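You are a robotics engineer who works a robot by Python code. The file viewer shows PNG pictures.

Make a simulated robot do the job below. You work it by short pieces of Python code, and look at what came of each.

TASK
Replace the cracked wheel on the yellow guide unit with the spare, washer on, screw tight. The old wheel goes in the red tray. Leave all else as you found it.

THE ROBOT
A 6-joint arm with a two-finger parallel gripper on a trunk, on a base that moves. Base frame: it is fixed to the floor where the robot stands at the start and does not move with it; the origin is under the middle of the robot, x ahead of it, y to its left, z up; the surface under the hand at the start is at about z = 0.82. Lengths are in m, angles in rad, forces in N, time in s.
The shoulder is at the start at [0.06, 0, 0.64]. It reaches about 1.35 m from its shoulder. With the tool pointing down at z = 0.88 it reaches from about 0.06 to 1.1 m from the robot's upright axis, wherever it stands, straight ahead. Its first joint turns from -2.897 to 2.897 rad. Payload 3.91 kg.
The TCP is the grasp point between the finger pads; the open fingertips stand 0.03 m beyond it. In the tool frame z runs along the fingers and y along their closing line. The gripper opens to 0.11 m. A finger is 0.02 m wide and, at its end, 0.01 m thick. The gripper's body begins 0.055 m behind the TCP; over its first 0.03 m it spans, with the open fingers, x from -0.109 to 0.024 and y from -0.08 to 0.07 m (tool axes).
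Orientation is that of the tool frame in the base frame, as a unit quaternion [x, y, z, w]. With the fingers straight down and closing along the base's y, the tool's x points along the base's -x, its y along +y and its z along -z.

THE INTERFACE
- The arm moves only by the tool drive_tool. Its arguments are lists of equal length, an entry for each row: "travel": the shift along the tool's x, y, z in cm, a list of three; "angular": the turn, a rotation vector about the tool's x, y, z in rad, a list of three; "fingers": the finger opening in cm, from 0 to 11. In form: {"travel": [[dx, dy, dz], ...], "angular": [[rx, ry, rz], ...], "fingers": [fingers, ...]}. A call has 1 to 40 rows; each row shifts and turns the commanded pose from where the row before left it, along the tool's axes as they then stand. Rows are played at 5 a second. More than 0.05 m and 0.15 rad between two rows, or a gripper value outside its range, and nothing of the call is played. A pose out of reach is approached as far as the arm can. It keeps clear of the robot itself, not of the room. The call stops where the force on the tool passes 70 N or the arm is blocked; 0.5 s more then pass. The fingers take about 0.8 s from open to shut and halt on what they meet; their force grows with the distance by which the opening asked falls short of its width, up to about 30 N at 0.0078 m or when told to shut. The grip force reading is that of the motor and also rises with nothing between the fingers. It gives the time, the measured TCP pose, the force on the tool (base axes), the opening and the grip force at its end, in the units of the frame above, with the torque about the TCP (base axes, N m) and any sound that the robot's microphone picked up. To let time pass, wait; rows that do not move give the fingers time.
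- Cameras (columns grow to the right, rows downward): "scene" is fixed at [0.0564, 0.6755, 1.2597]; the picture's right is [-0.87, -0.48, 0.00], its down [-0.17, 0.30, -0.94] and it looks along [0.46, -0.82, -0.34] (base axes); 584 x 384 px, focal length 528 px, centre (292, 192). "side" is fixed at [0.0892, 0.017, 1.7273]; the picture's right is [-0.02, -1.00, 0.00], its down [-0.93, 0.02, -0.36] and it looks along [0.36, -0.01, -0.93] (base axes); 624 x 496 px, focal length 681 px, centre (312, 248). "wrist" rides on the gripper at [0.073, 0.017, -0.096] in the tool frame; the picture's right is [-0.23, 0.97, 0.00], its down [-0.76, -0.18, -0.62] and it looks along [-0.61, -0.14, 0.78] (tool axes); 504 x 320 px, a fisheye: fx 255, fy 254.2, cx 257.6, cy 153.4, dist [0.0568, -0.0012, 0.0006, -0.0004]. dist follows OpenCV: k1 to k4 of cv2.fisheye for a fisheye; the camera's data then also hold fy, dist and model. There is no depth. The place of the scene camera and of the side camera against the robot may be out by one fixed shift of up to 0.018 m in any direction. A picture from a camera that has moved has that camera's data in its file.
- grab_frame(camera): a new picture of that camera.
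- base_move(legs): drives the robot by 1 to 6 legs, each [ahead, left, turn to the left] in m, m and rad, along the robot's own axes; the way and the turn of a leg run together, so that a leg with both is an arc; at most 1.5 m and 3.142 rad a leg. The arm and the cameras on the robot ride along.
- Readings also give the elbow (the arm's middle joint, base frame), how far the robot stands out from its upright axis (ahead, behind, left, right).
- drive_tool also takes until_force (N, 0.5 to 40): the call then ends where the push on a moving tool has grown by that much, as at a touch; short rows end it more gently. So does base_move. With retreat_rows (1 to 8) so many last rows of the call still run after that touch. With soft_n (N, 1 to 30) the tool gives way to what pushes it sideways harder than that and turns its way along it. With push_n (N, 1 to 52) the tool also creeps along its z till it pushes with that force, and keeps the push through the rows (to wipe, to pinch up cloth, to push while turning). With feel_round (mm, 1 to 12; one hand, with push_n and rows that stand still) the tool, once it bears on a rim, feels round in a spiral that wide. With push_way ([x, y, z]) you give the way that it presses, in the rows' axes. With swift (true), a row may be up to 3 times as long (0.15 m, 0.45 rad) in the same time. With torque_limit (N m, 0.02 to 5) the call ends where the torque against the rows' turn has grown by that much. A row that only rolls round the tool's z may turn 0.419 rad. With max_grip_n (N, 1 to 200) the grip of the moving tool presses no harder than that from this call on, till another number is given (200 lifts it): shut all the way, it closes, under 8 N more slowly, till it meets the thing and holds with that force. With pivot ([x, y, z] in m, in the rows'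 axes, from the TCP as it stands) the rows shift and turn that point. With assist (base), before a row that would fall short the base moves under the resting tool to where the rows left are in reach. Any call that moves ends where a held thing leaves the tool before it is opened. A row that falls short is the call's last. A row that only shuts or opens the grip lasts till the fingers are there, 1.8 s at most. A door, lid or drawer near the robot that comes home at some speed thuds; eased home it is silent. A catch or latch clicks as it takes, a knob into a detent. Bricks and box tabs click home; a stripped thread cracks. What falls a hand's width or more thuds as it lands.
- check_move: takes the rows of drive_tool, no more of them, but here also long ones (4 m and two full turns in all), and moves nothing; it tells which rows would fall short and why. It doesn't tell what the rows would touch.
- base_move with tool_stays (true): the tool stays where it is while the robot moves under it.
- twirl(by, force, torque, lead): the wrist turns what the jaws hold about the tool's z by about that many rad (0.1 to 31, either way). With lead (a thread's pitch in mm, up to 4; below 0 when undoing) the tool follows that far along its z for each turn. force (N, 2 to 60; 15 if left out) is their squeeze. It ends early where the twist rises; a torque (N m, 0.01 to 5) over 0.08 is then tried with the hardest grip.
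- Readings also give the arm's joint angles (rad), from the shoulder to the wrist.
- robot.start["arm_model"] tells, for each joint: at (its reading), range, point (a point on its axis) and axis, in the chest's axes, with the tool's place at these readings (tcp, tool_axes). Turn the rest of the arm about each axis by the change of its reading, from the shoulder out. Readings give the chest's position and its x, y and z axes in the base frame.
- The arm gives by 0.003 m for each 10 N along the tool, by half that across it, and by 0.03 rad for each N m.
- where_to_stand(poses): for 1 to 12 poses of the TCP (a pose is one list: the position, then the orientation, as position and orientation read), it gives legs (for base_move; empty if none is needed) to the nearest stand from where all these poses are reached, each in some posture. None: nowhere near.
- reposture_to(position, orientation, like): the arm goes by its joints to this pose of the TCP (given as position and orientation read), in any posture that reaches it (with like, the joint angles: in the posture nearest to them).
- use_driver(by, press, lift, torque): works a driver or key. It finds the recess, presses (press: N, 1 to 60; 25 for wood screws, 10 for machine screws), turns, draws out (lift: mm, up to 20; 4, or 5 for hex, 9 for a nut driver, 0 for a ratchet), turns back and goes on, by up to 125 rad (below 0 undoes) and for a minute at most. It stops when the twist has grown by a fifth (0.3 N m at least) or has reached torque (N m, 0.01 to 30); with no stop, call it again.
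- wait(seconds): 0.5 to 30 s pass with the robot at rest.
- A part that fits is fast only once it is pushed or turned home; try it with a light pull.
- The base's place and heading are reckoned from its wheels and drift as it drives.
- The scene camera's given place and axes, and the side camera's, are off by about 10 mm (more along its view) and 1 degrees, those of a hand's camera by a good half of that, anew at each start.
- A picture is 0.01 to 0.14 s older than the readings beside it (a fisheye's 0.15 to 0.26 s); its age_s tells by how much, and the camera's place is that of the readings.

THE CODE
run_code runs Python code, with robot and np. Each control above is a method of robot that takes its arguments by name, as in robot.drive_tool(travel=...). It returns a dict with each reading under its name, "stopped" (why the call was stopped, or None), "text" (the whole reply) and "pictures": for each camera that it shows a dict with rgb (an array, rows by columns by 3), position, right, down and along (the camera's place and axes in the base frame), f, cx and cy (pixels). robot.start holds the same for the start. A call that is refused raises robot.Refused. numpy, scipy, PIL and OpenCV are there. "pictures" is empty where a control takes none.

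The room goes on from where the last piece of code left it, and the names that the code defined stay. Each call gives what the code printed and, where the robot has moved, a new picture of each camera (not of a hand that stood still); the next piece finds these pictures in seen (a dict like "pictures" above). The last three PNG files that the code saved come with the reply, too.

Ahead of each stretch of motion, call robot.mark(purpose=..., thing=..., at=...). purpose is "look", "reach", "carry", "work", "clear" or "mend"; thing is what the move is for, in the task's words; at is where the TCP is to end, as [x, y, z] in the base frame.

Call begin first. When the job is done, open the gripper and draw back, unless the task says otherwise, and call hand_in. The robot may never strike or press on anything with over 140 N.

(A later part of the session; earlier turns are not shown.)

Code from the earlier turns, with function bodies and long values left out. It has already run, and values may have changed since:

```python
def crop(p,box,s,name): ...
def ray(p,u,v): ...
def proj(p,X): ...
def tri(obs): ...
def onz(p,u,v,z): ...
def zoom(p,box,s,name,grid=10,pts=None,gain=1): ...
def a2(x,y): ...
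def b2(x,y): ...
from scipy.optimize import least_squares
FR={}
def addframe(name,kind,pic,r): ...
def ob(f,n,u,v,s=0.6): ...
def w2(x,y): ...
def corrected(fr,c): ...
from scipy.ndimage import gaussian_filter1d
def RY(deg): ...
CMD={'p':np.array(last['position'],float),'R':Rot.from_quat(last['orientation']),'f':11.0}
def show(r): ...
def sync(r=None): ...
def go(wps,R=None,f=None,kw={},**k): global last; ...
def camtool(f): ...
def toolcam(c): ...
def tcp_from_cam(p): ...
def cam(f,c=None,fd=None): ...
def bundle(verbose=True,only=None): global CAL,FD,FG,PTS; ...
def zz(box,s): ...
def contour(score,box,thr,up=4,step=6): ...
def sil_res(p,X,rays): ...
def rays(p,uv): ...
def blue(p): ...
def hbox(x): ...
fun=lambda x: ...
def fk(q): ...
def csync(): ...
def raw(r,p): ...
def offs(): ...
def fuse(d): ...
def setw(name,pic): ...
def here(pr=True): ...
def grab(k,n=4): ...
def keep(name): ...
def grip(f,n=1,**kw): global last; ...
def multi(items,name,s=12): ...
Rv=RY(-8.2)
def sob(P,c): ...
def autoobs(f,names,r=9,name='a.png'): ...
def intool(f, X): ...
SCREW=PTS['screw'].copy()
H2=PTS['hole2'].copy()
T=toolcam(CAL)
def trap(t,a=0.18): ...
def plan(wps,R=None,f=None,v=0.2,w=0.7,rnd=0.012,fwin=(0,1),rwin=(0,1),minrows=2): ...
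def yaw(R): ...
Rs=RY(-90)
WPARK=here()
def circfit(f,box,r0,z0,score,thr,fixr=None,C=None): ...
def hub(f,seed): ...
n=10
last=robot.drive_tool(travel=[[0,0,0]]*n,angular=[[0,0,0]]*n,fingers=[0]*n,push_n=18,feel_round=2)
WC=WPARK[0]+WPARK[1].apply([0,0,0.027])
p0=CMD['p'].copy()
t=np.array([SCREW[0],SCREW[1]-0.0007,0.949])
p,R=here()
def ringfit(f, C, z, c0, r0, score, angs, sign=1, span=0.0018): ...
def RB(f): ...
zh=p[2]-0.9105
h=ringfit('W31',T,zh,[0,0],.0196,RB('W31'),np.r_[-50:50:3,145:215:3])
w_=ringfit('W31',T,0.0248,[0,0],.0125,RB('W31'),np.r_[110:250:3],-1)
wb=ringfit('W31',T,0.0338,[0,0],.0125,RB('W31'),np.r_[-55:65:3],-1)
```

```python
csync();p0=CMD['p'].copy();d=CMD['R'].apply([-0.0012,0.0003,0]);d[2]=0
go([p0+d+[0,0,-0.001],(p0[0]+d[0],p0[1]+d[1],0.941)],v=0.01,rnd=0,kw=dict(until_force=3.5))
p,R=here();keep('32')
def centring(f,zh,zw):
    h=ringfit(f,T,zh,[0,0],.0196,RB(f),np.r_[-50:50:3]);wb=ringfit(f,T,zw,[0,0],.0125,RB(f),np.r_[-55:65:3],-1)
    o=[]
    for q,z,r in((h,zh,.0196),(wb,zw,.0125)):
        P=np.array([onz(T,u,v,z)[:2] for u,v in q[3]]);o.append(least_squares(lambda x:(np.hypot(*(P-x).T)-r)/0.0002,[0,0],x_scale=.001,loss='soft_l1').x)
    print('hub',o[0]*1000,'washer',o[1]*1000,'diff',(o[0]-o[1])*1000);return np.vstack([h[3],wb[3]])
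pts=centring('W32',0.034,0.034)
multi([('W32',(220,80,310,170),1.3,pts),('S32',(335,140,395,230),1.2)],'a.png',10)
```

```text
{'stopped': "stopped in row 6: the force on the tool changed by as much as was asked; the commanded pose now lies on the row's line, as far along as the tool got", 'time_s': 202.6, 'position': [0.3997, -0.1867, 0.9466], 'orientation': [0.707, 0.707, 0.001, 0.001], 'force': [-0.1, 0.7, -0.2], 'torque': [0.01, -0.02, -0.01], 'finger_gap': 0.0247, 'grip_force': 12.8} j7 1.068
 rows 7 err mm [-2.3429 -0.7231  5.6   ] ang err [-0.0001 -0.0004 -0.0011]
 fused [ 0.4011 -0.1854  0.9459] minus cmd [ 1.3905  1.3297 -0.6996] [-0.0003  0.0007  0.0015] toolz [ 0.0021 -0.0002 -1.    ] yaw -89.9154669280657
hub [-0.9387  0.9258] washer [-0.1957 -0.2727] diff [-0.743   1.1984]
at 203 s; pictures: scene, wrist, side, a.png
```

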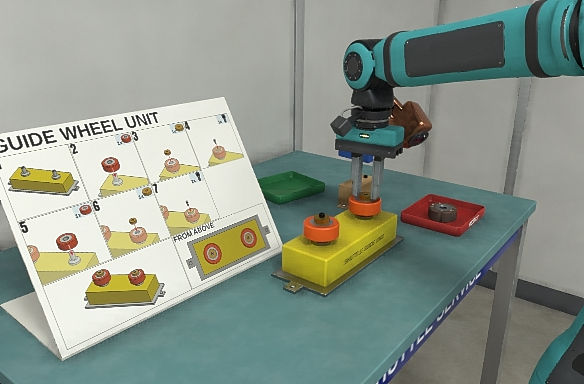

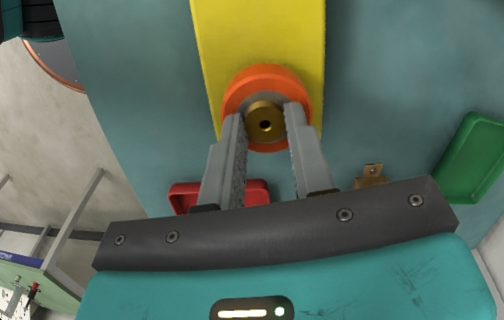

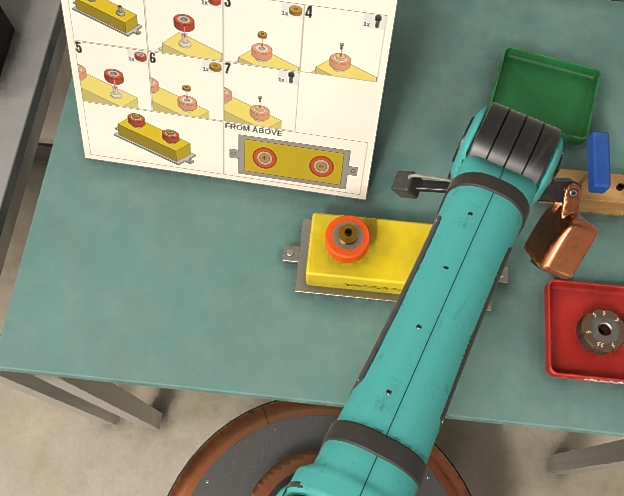

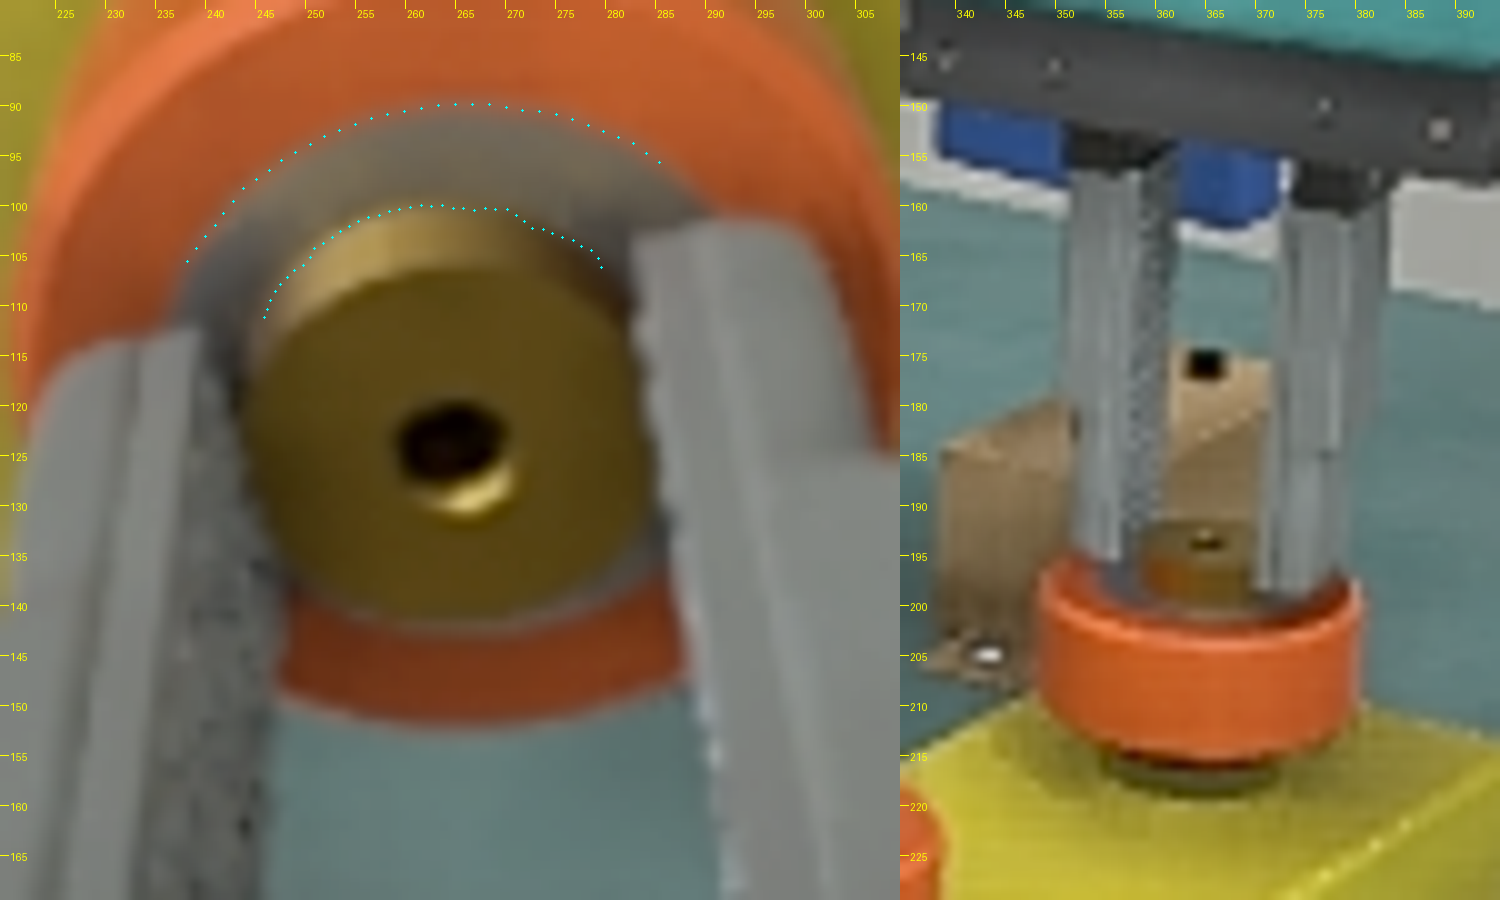

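```python
csync();p0=CMD['p'].copy();d=CMD['R'].apply([-0.0007,0.001,0]);d[2]=0
go([p0+d],v=0.01)
p,R=here();keep('33')
pts=centring('W33',0.034,0.034)
multi([('W33',(220,80,310,170),1.3,pts),('S33',(335,140,395,230),1.2)],'a.png',10)
```

```text
{'stopped': None, 'time_s': 203.4, 'position': [0.4015, -0.1872, 0.948], 'orientation': [0.707, 0.707, 0.001, 0.001], 'force': [0.4, 0.4, -1.0], 'torque': [0.02, 0.01, -0.01], 'finger_gap': 0.0247, 'grip_force': 12.9} j7 1.068
 rows 2 err mm [-0.5915 -1.1312  2.0996] ang err [ 0.0003 -0.0007 -0.0015]
 fused [ 0.4023 -0.186   0.9467] minus cmd [0.1794 0.0215 0.848 ] [ 0.0005  0.     -0.0004] toolz [ 0.0021  0.0002 -1.    ] yaw -89.93907352040338
hub [-0.2953  0.8778] washer [-0.2052 -0.3876] diff [-0.0901  1.2654]
at 203 s; pictures: scene, wrist, side, a.png
```

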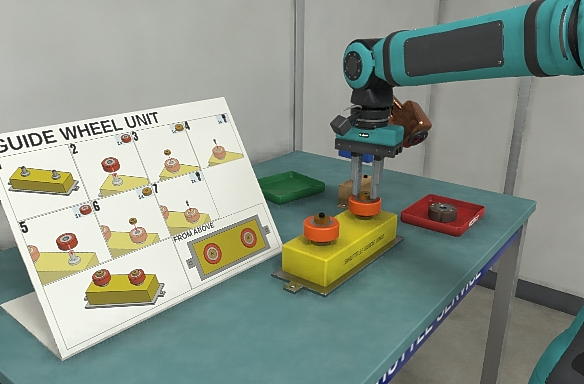

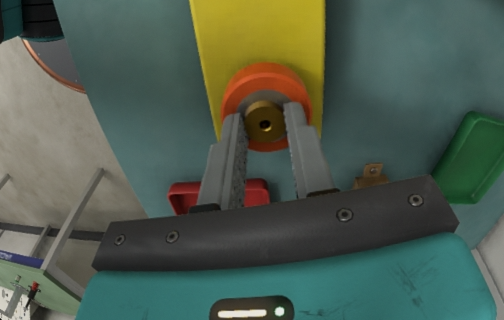

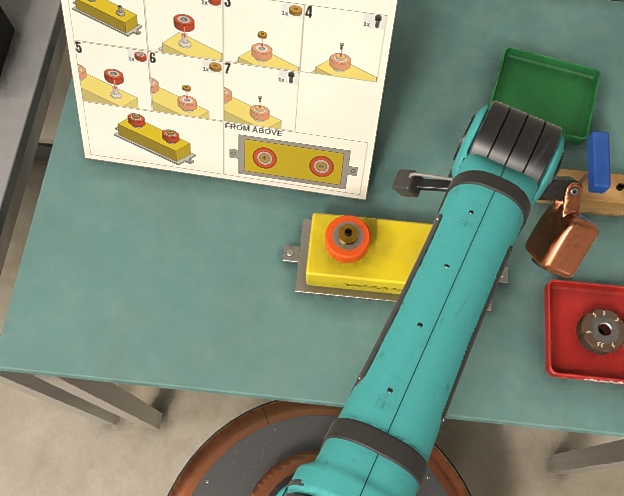

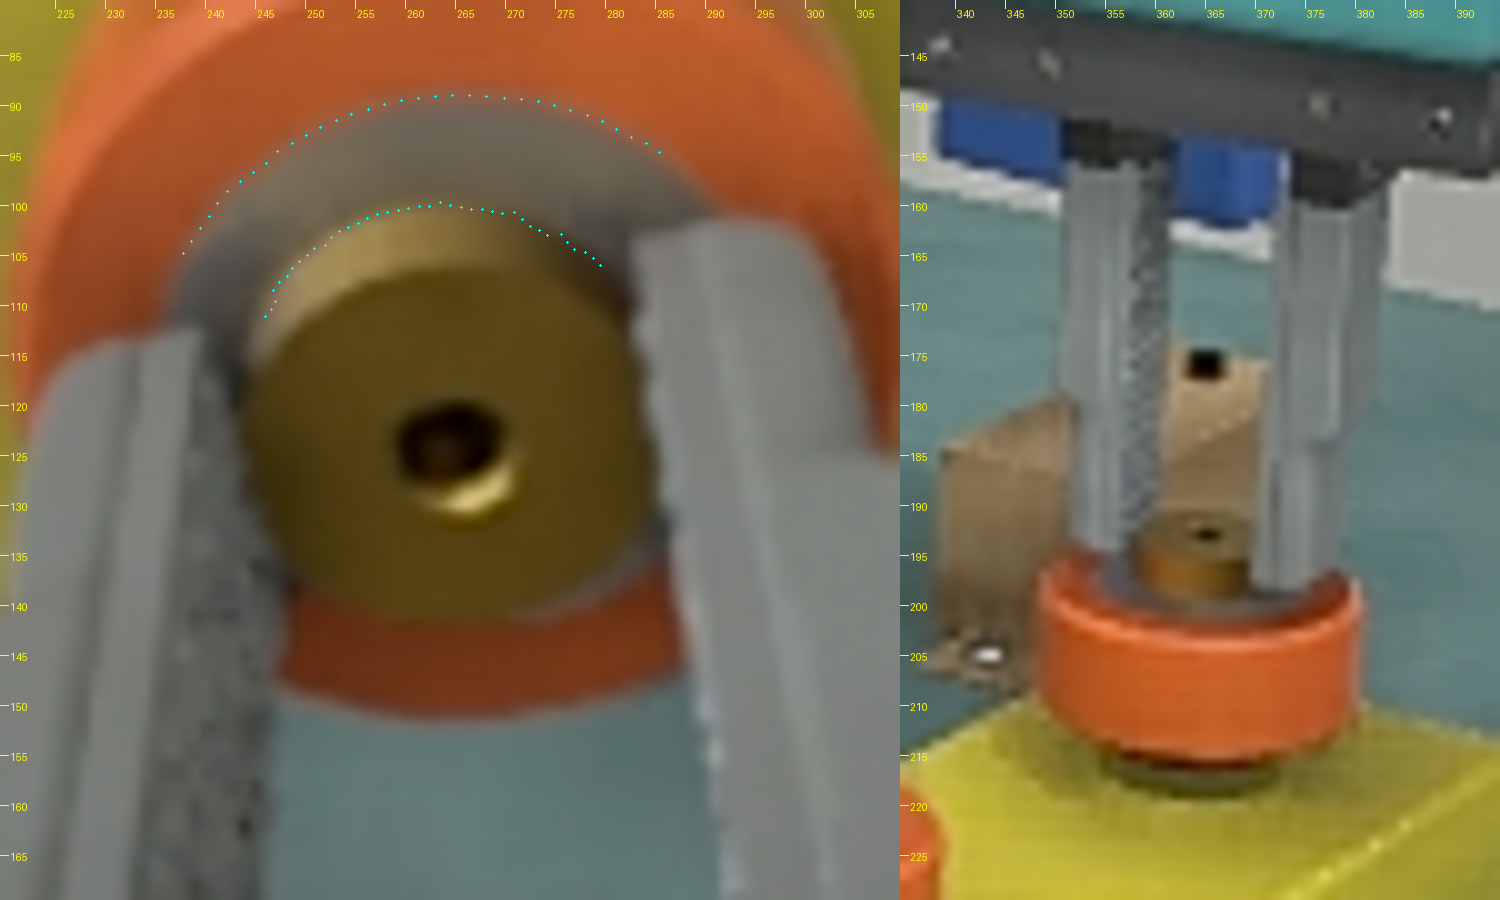

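```python
csync();p0=CMD['p'].copy();d=CMD['R'].apply([-0.0005,0.0012,0.0012])
go([p0+d],v=0.01)
p,R=here();keep('34')
pts=centring('W34',0.034,0.034)
multi([('W34',(220,80,310,170),1.3,pts),('S34',(335,140,395,230),1.2)],'a.png',10)
```

```text
{'stopped': None, 'time_s': 204.0, 'position': [0.4036, -0.1868, 0.9458], 'orientation': [0.707, 0.707, 0.001, 0.0], 'force': [0.7, 0.0, 0.7], 'torque': [-0.02, 0.0, -0.02], 'finger_gap': 0.0247, 'grip_force': 13.2} j7 1.068
 rows 2 err mm [ 0.1261 -0.2542  0.2492] ang err [ 0.0012  0.0007 -0.0011]
 fused [ 0.4035 -0.187   0.9457] minus cmd [ 0.021  -0.495   0.1252] [-0.0003  0.0003 -0.001 ] toolz [ 0.0018 -0.0001 -1.    ] yaw -89.99467509749854
hub [ 0.928 -0.266] washer [-0.1424 -0.3657] diff [1.0704 0.0996]
at 204 s; pictures: scene, wrist, side, a.png
```

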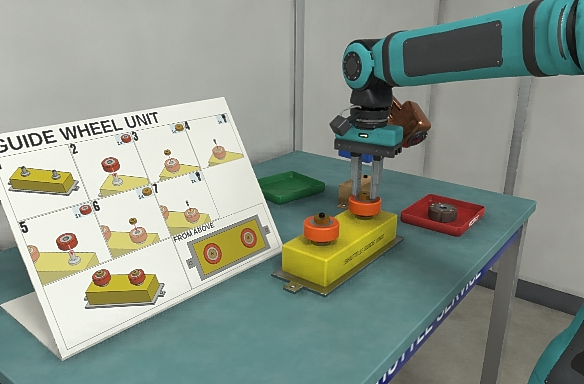

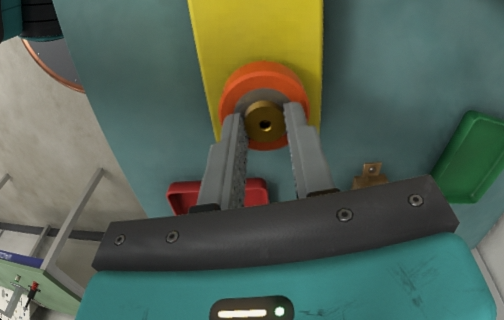

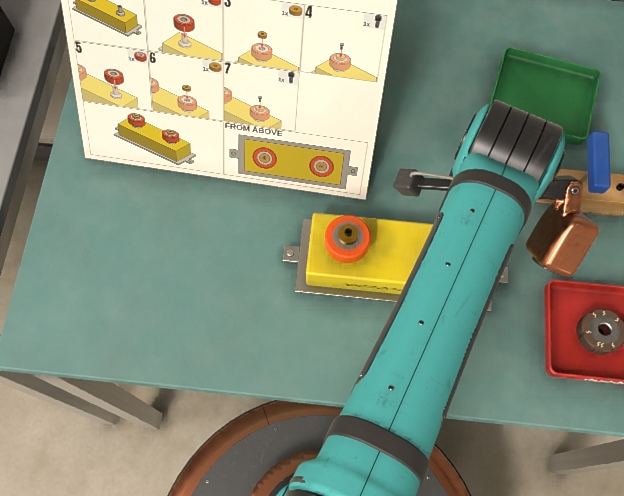

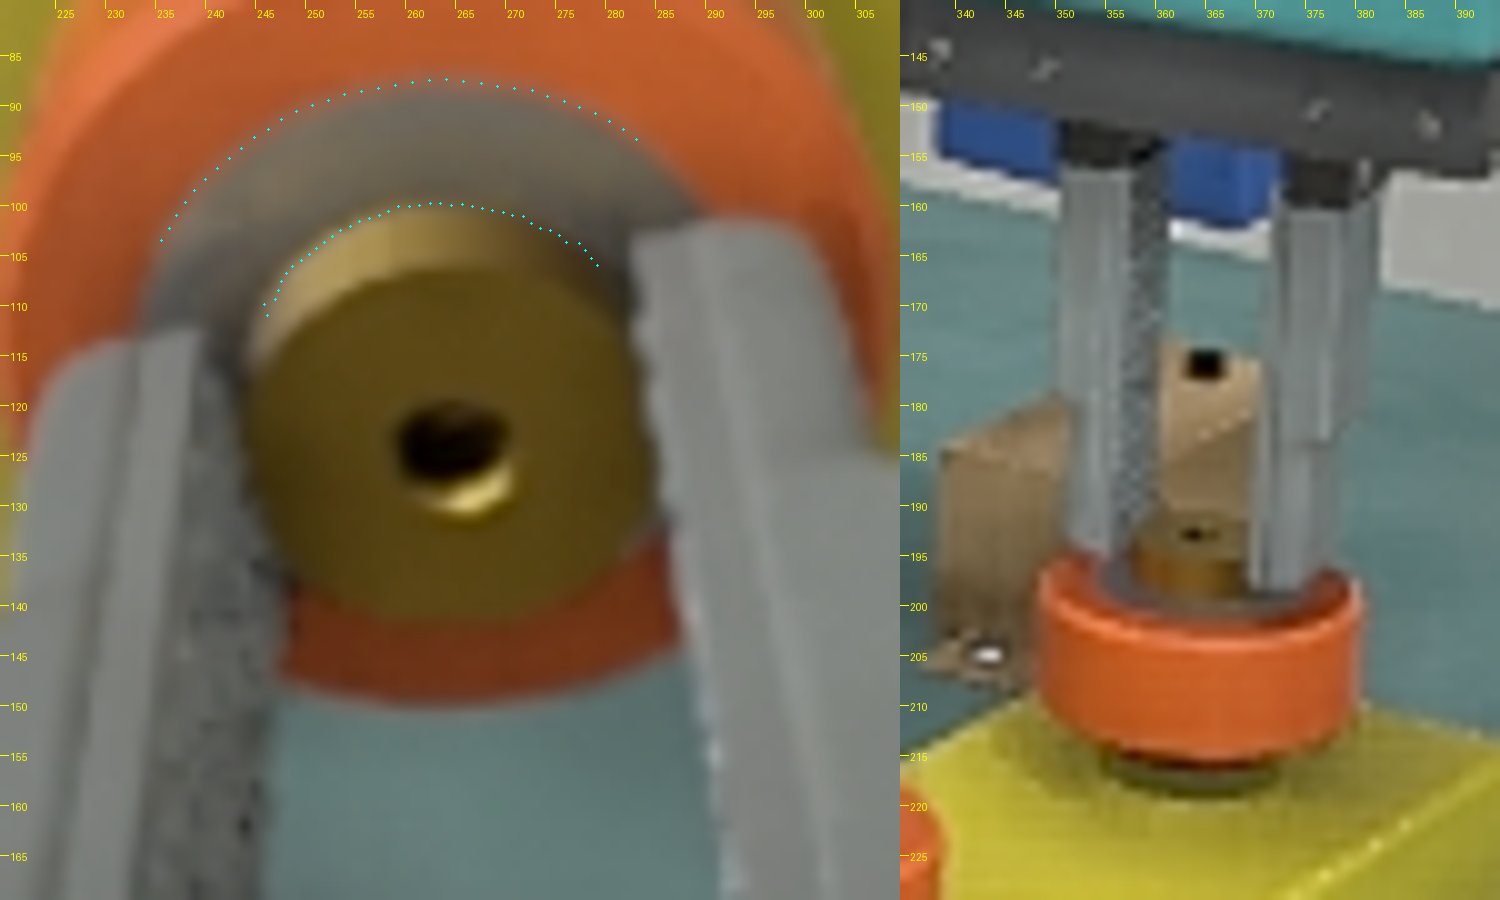

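```python
robot.mark(purpose='clear',thing='washer',at=[float(SCREW[0]),float(SCREW[1]),0.98])
grip(3.6)
p,R=here();keep('35');pts=centring('W35',0.035,0.035)
multi([('W35',(220,80,310,170),1.3,pts),('S35',(335,140,395,230),1.2)],'a.png',10)
csync();p0=CMD['p'].copy()
robot.mark(purpose='reach',thing='screw',at=[float(H2[0]),float(H2[1]),0.895])
go([(p0[0],p0[1],1.0),(H2[0],H2[1],1.02),(H2[0],H2[1],0.912)],R=Rs,f=1.9,v=0.18,fwin=(0.25,0.7))
p,R=here();keep('36')
uv=proj(cam('W36'),H2+[0,0,.005]);print(uv)
multi([('W36',(240,85,290,140),1.5,uv),('S36',(340,140,390,195),1.2)],'b.png',14)
multi([('D36',(430,220,490,280),1.),('D14',(430,220,490,280),1.)],'c.png',12)
```

```text
{'stopped': None, 'time_s': 204.6, 'position': [0.4015, -0.1868, 0.945], 'orientation': [0.707, 0.707, 0.001, 0.0], 'force': [0.5, 0.4, 0.2], 'torque': [-0.02, 0.03, -0.02], 'finger_gap': 0.0361, 'grip_force': 0.1} j7 1.068
 fused [ 0.4029 -0.1866  0.9445] minus cmd [-0.5724 -0.0862 -1.0885] [ 0.0007  0.001  -0.0005] toolz [ 0.0011  0.0009 -1.    ] yaw -89.9693243660827
hub [ 0.0171 -1.0884] washer [-1.1154 -0.3196] diff [ 1.1325 -0.7688]
{'stopped': None, 'time_s': 209.1, 'position': [0.4992, -0.433, 0.9138], 'orientation': [0.709, 0.705, 0.004, -0.001], 'force': [0.1, -0.6, -0.3], 'torque': [0.0, 0.0, 0.02], 'finger_gap': 0.0199, 'grip_force': 0.1} j7 0.794
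 rows 18 err mm [-0.5355 -1.8063  1.8   ] ang err [ 0.0071 -0.0042 -0.0057]
 fused [ 0.4997 -0.4324  0.9133] minus cmd [-0.0279 -1.1728  1.3386] [ 0.0051 -0.0035 -0.0067] toolz [ 0.0035  0.0051 -1.    ] yaw -90.38314421182831
[[263.8101 107.9257]]
at 209 s; pictures: scene, wrist, side, a.png, b.png, c.png
```

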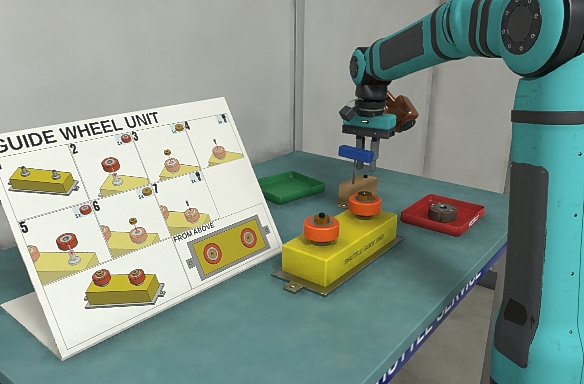

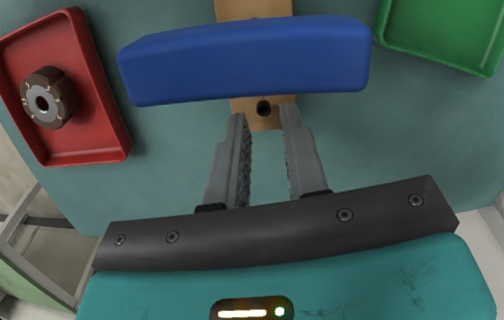

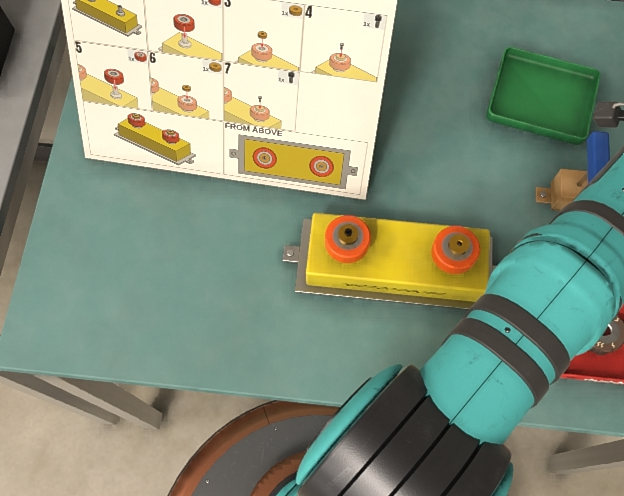

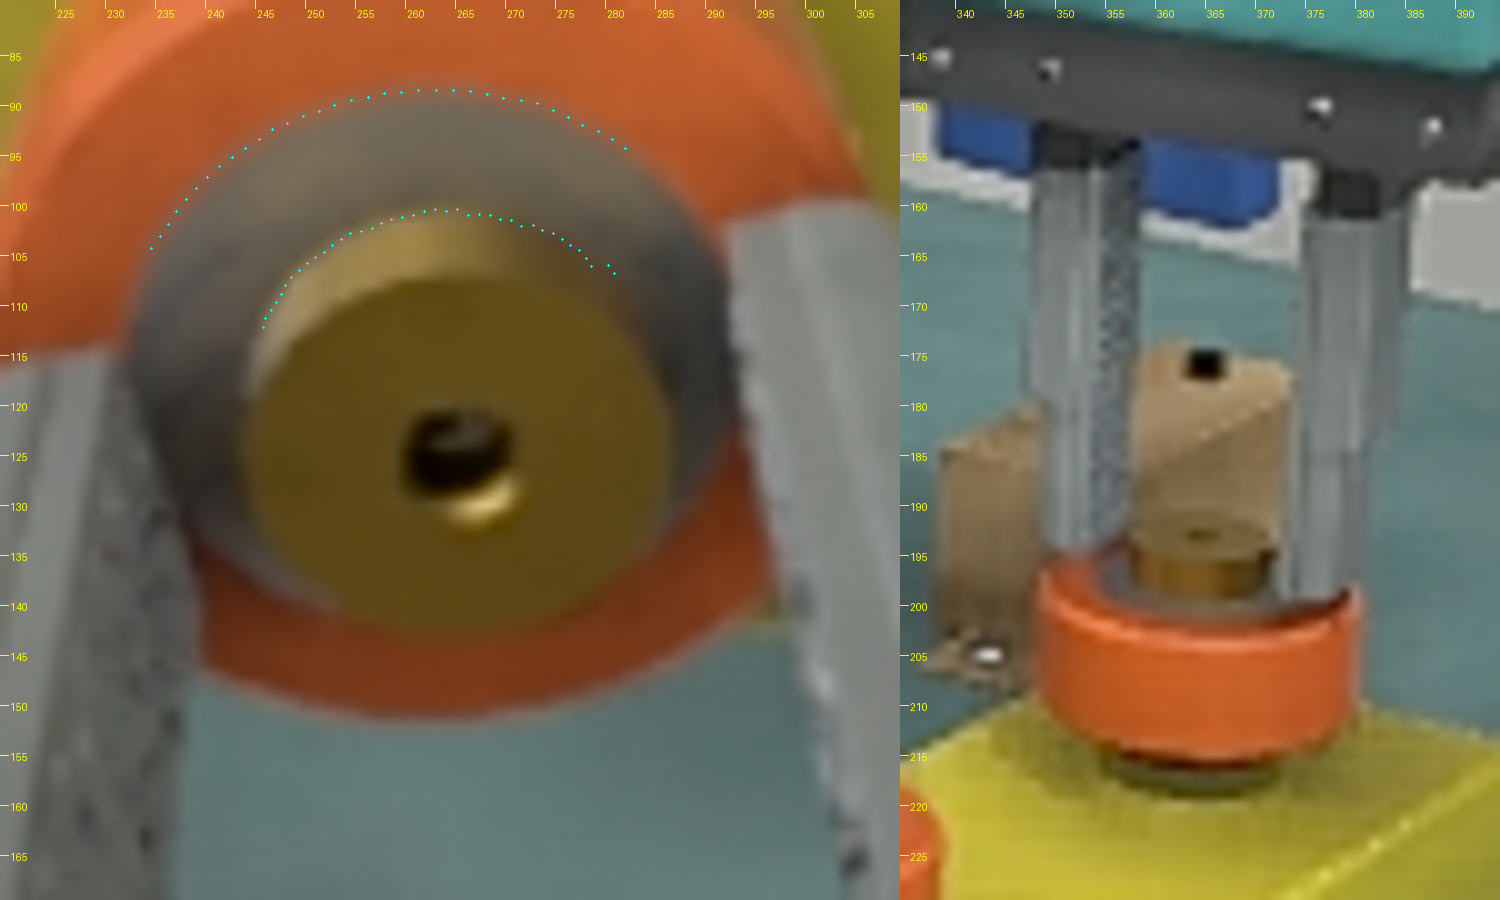

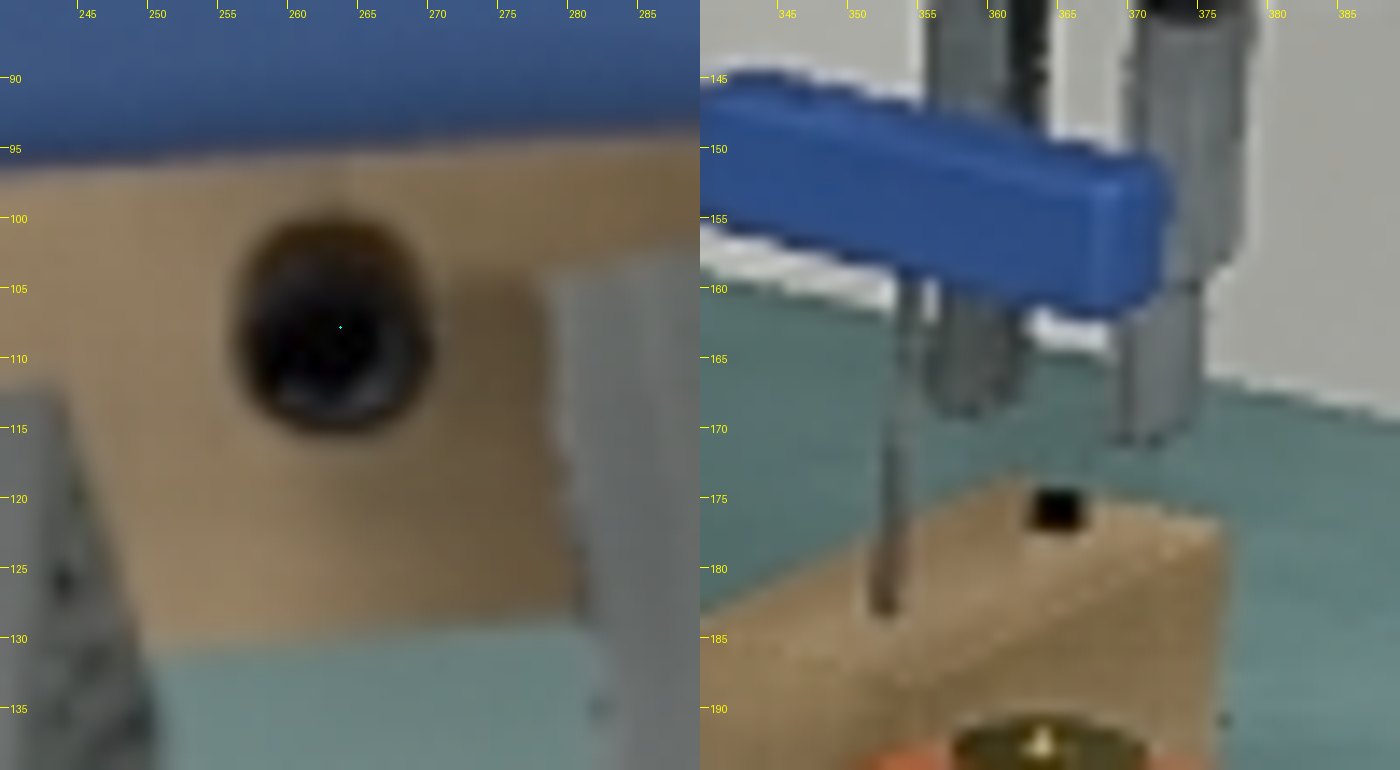

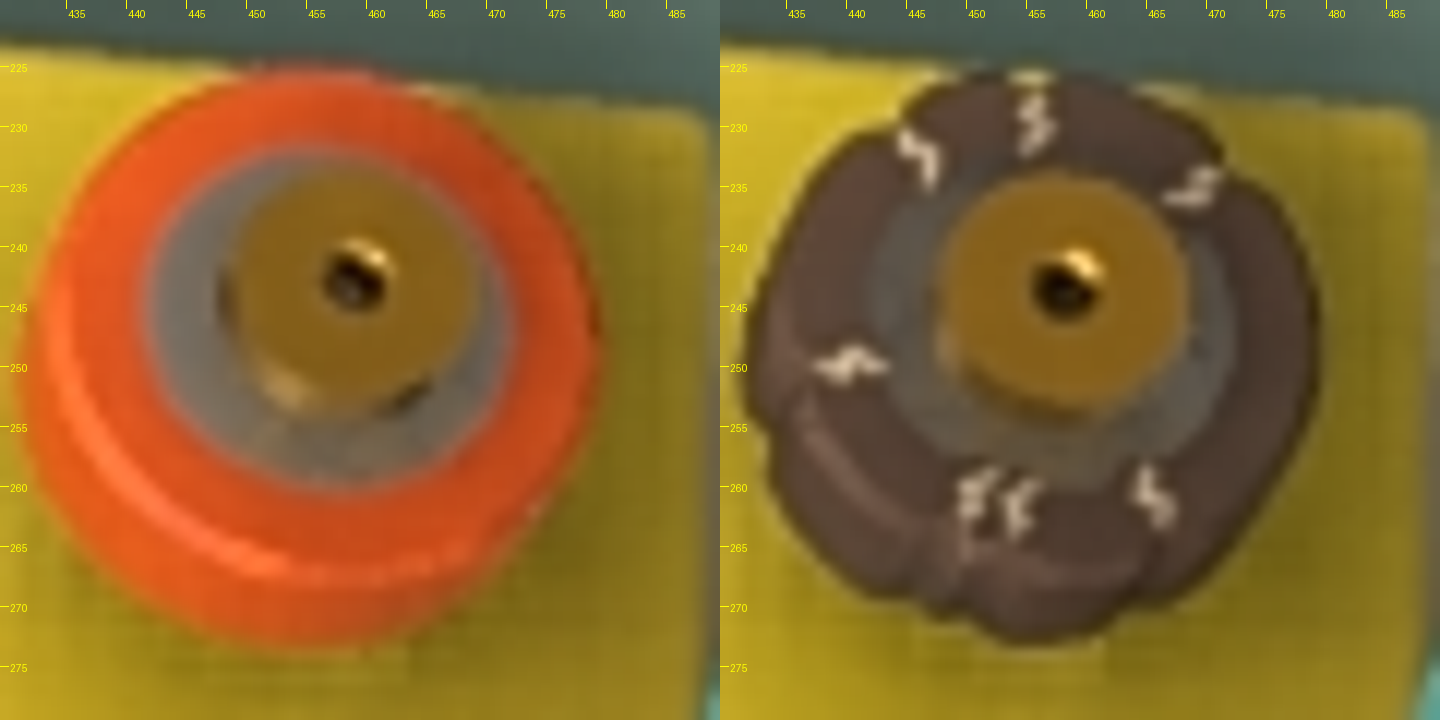

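```python
X=onz(cam('W36'),263.2,109.7,H2[2]+0.0055);print(X)
csync()
go([(X[0],X[1],0.894)],R=Rs,v=0.022,kw=dict(until_force=3.5))
p,R=here();keep('37')
multi([('S37',(345,155,385,190),1.2),('S15',(345,155,385,190),1.2)],'b.png',16)
```

```text
[ 0.4991 -0.4321  0.8688]
{'stopped': None, 'time_s': 210.8, 'position': [0.4992, -0.4327, 0.8949], 'orientation': [0.706, 0.708, -0.002, 0.002], 'force': [1.0, 0.0, 1.1], 'torque': [0.02, -0.06, -0.01], 'finger_gap': 0.0201, 'grip_force': 0.3} j7 0.791
 rows 7 err mm [ 0.1044 -0.5565  0.9   ] ang err [-0.0057 -0.      0.0028]
 fused [ 0.4995 -0.4321  0.8958] minus cmd [0.4486 0.0629 1.7527] [-0.0058 -0.0002  0.0031] toolz [ 0.0002 -0.0058 -1.    ] yaw -89.82191519831657
at 211 s; pictures: scene, wrist, side, b.png
```

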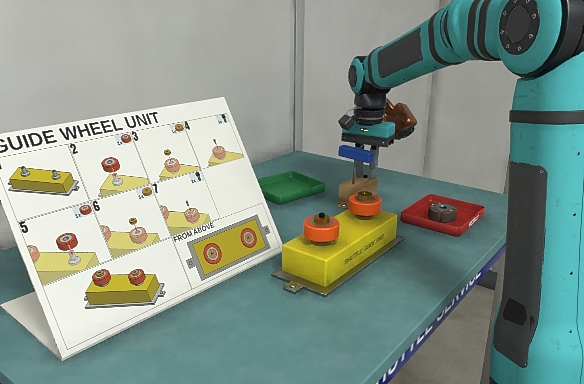

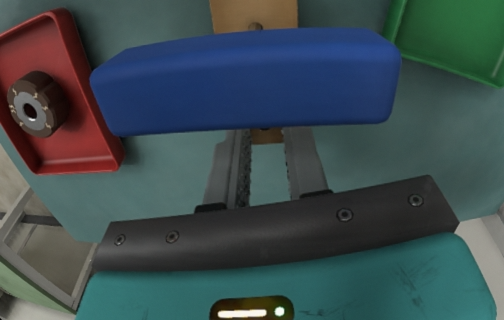

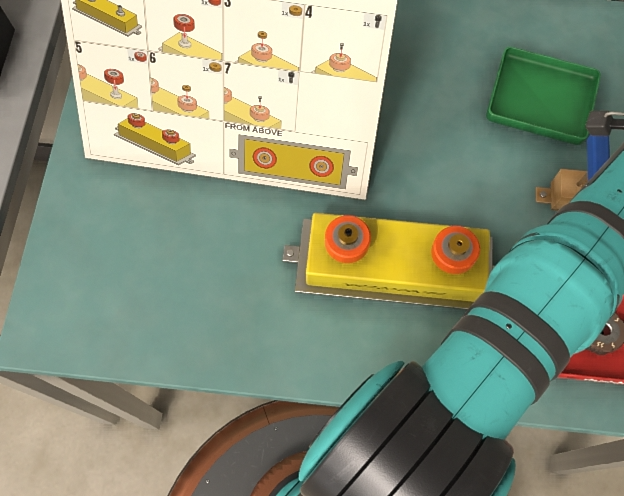

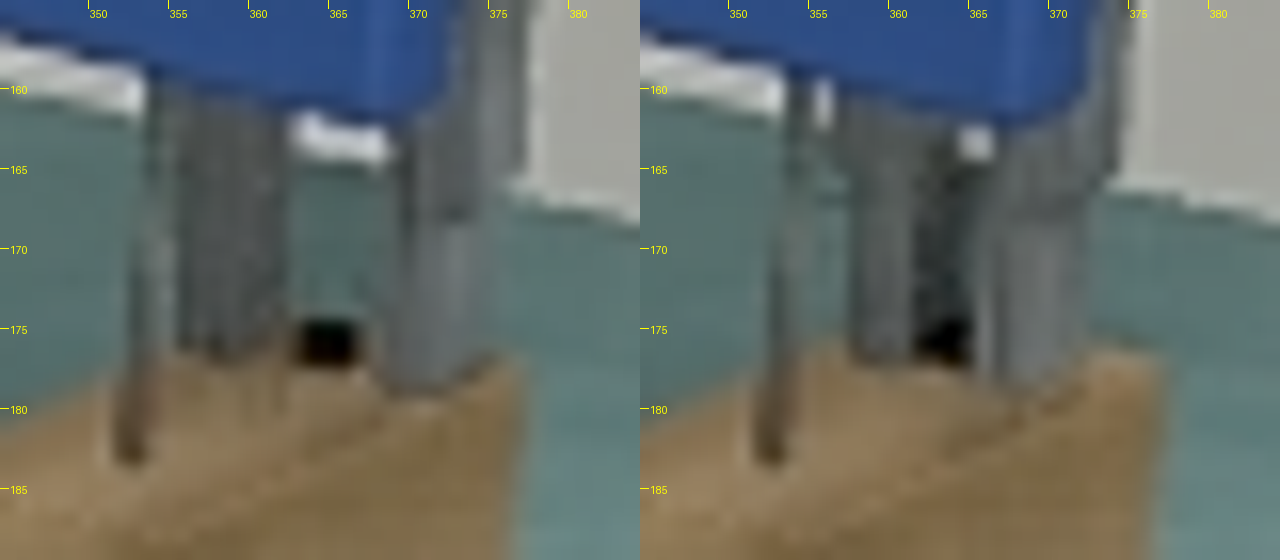

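```python
grip(0,max_grip_n=20)
if 0.007<last['finger_gap']<0.0095:
    here();csync();p0=CMD['p'].copy()
    robot.mark(purpose='carry',thing='screw',at=[float(SCREW[0]),float(SCREW[1]),0.955])
    t=np.array([SCREW[0]+0.0005,SCREW[1]-0.0012,0.972])
    go([(p0[0],p0[1],1.025),(t[0],t[1],1.015),t],R=Rv,v=0.16,rwin=(0.3,0.9))
    p,R=here();keep('38')
    multi([('W38',(240,85,290,140),1.5,proj(T,[[0,0,.0246],[0,0,.0445],[0,0,p[2]-0.9203]])),('S38',(345,160,385,215),1.2,proj(cam('S38'),[p+R.apply([0,0,z]) for z in(.035,.0445)]))],'a.png',16)
```

```text
{'stopped': None, 'time_s': 211.8, 'position': [0.4986, -0.4321, 0.8953], 'orientation': [0.707, 0.708, 0.0, 0.0], 'force': [-0.4, 0.2, 1.9], 'torque': [-0.01, 0.02, -0.01], 'finger_gap': 0.0088, 'grip_force': 19.7} j7 0.791
 fused [ 0.4993 -0.4315  0.8954] minus cmd [0.1684 0.6597 1.3826] [-0.0031  0.0002  0.0025] toolz [-0.0002 -0.0031 -1.    ] yaw -89.8576096221719
{'stopped': None, 'time_s': 216.9, 'position': [0.4026, -0.1863, 0.9718], 'orientation': [0.071, 0.997, 0.0, 0.0], 'force': [0.5, 0.8, -0.8], 'torque': [-0.02, 0.0, -0.01], 'finger_gap': 0.0088, 'grip_force': 19.3} j7 -0.356
 rows 21 err mm [-0.079   0.2647 -0.2   ] ang err [0.     0.     0.0009]
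 fused [ 0.4031 -0.1859  0.9707] minus cmd [ 0.3744  0.6511 -1.2659] [0.     0.0009 0.0007] toolz [-0.0009  0.     -1.    ] yaw -8.160698472094094
at 217 s; pictures: scene, wrist, side, a.png
```

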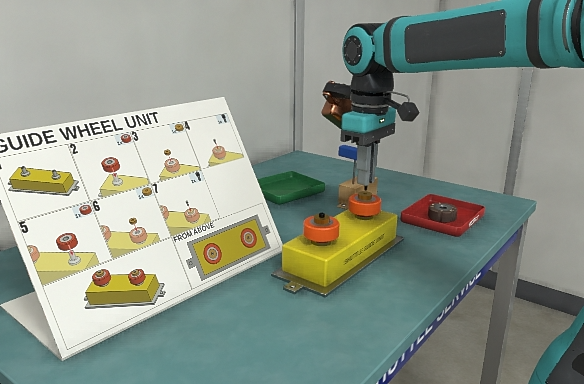

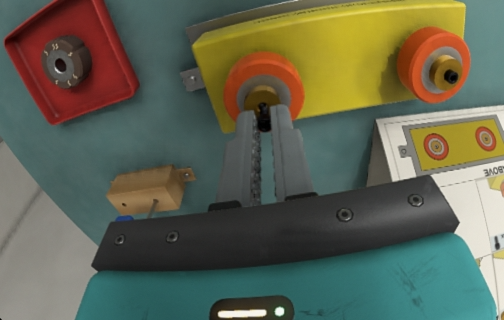

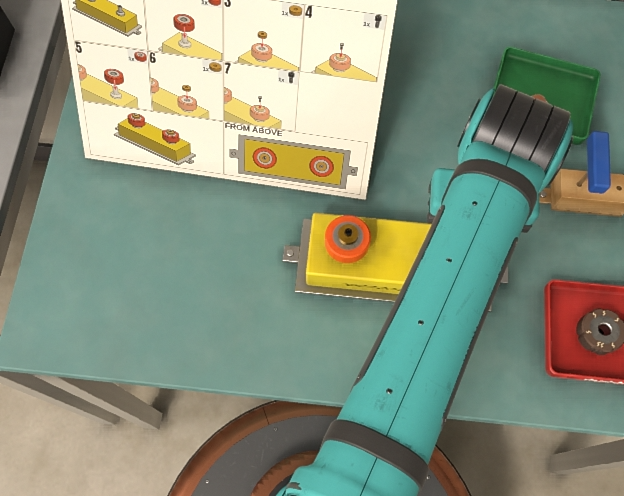

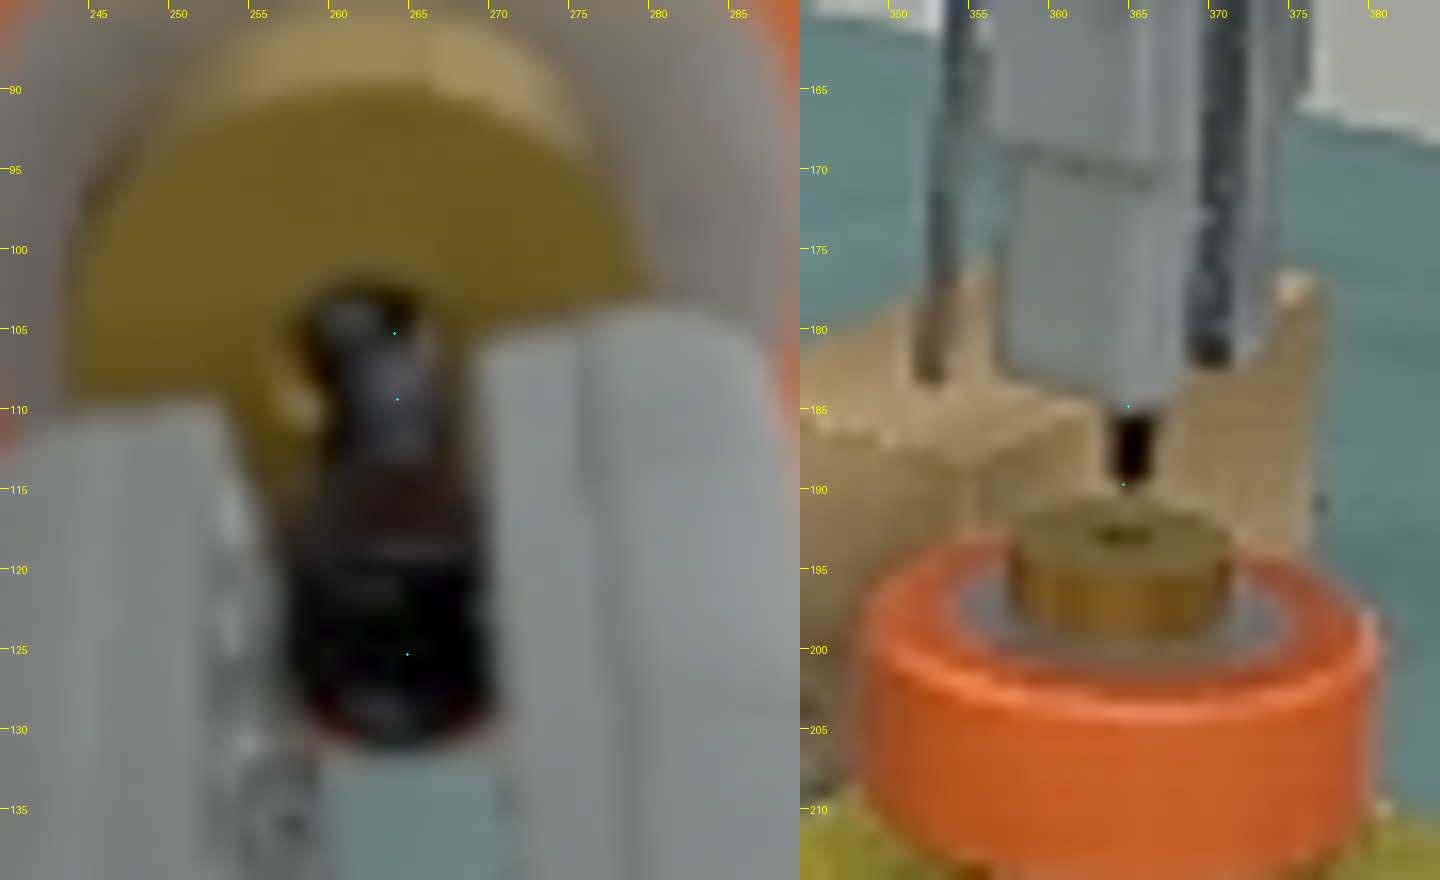

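```python
pts=centring('W38',0.0598,0.0598)
csync();p0=CMD['p'].copy();Rr=CMD['R']
go([p0+Rr.apply(np.array(q)/1000) for q in[(-0.8,-1.3,3.5),(-0.8,-1.3,8),(0,-0.4,12),(0,-0.4,19.5)]],v=0.012,rnd=0,kw=dict(until_force=3.5))
p,R=here();keep('39')
pts=centring('W39',p[2]-0.9109,p[2]-0.9109)
multi([('W39',(225,75,305,155),1.5,pts),('S39',(335,150,395,230),1.2)],'a.png',11)
```

```text
hub [-0.2695 -0.3533] washer [-1.3013 -1.0851] diff [1.0318 0.7318]
{'stopped': "stopped in row 11: the force on the tool changed by as much as was asked; the commanded pose now lies on the row's line, as far along as the tool got", 'time_s': 219.6, 'position': [0.4025, -0.1862, 0.9556], 'orientation': [0.072, 0.997, 0.002, -0.001], 'force': [1.2, 4.3, -2.4], 'torque': [0.09, 0.0, -0.02], 'finger_gap': 0.009, 'grip_force': 17.3} j7 -0.361
 rows 13 err mm [-0.4786  0.1092  4.3658] ang err [ 0.0041  0.0008 -0.0018]
 fused [ 0.403  -0.1862  0.9545] minus cmd [ 0.5007 -0.043  -1.0858] [0.0016 0.0003 0.0007] toolz [-0.0021  0.0057 -1.    ] yaw -8.221876033824076
hub [-0.0213 -0.0089] washer [0.0395 0.4463] diff [-0.0608 -0.4553]
at 220 s; pictures: scene, wrist, side, a.png
```

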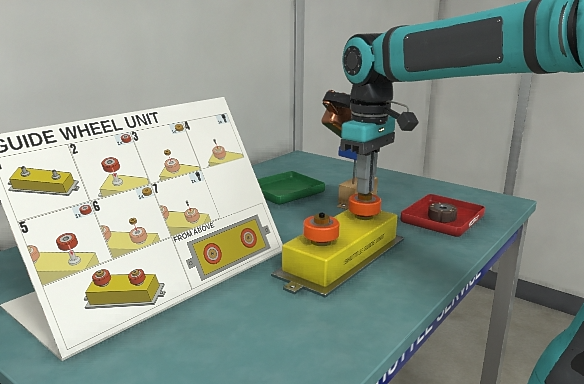

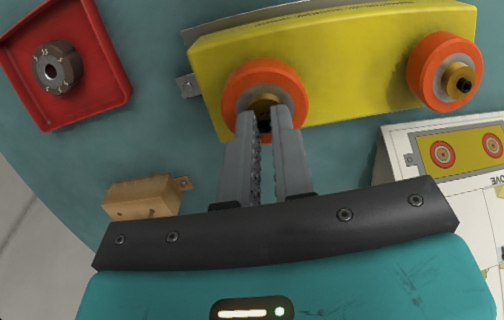

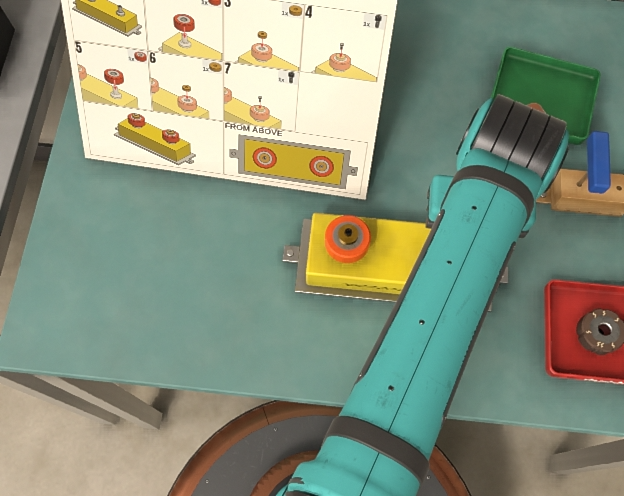

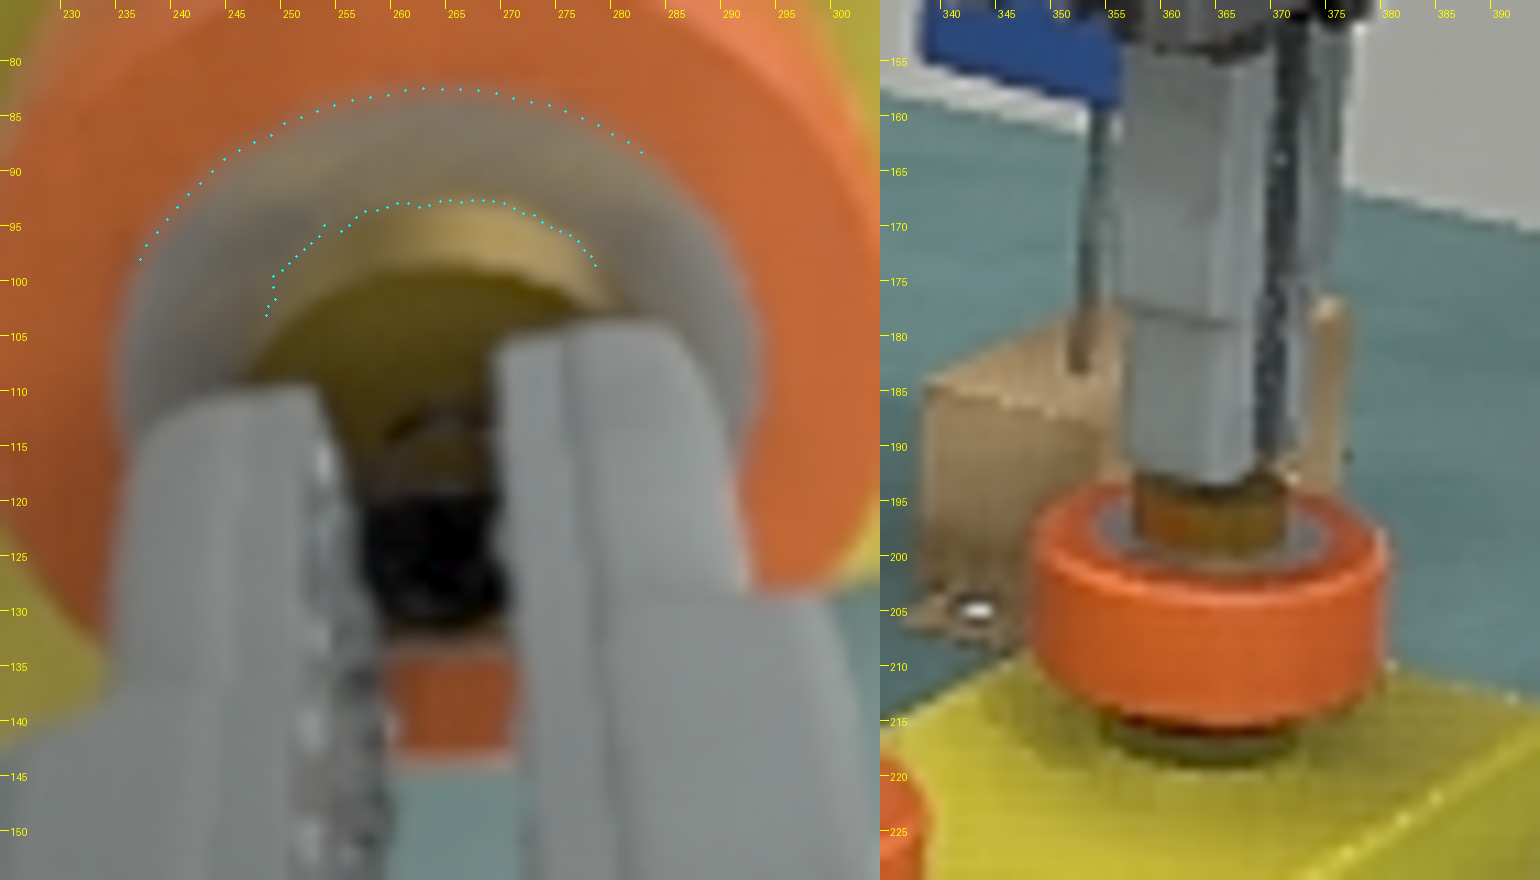

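```python
robot.mark(purpose='work',thing='screw',at=[float(SCREW[0]),float(SCREW[1]),0.9515])
csync();go([CMD['p']+[0.0001,0.0006,-0.0005]],v=0.01)
here()
last=robot.twirl(by=24,force=15,lead=0.8)
print(last['text'])
p,R=here();keep('40')
multi([('W40',(235,95,305,165),1.5,proj(T,[[0,0,.0246]])),('S40',(335,150,395,220),1.2)],'a.png',11)
```

```text
{'stopped': None, 'time_s': 220.0, 'position': [0.4025, -0.1861, 0.9556], 'orientation': [0.072, 0.997, 0.002, -0.001], 'force': [-0.4, 5.1, -2.8], 'torque': [0.1, 0.07, -0.01], 'finger_gap': 0.009, 'grip_force': 17.3} j7 -0.361
 rows 2 err mm [-0.6007 -0.457   1.5858] ang err [-0.0016 -0.0003 -0.0007]
 fused [ 0.4033 -0.1861  0.9545] minus cmd [ 0.223  -0.4865  0.5007] [-0.0009 -0.0012  0.0006] toolz [-0.0009  0.0048 -1.    ] yaw -8.18572821159646
time_s: 273.2
position: [0.4023, -0.1861, 0.9535]
orientation: [0.881, 0.472, -0.004, 0.003]
force: [-0.2, -0.3, 0.4]
mean force: [-1.29, -0.26, 0.04]
torque: [0.02, 0.01, -0.01]
finger_gap: 0.0166
grip_force: 0.0
joint angles: [0.494, -0.347, 0.0, 2.101, -0.01, 1.386, 1.665]
elbow: [-0.0796, 0.0758, 1.2123]
robot x, y, heading: [0.0026, -0.0005, -0.002]
stands out: [0.483, 0.305, 0.305, 0.305]
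chest position: [0.0606, -0.0003, 0.6395]
chest axes: [[1.0, 0.0001, -0.0012], [-0.0001, 1.0, 0.0002], [0.0012, -0.0002, 1.0]]
fingers rolled: 23.998
strokes: 9
 fused [ 0.4032 -0.1861  0.9522] minus cmd [ 0.1216 -0.4438 -1.7981] [-0.0167 -0.0015 -2.0134] toolz [-0.0051 -0.0092 -0.9999] yaw -123.5821613545897
at 273 s; pictures: scene, wrist, side, a.png
```

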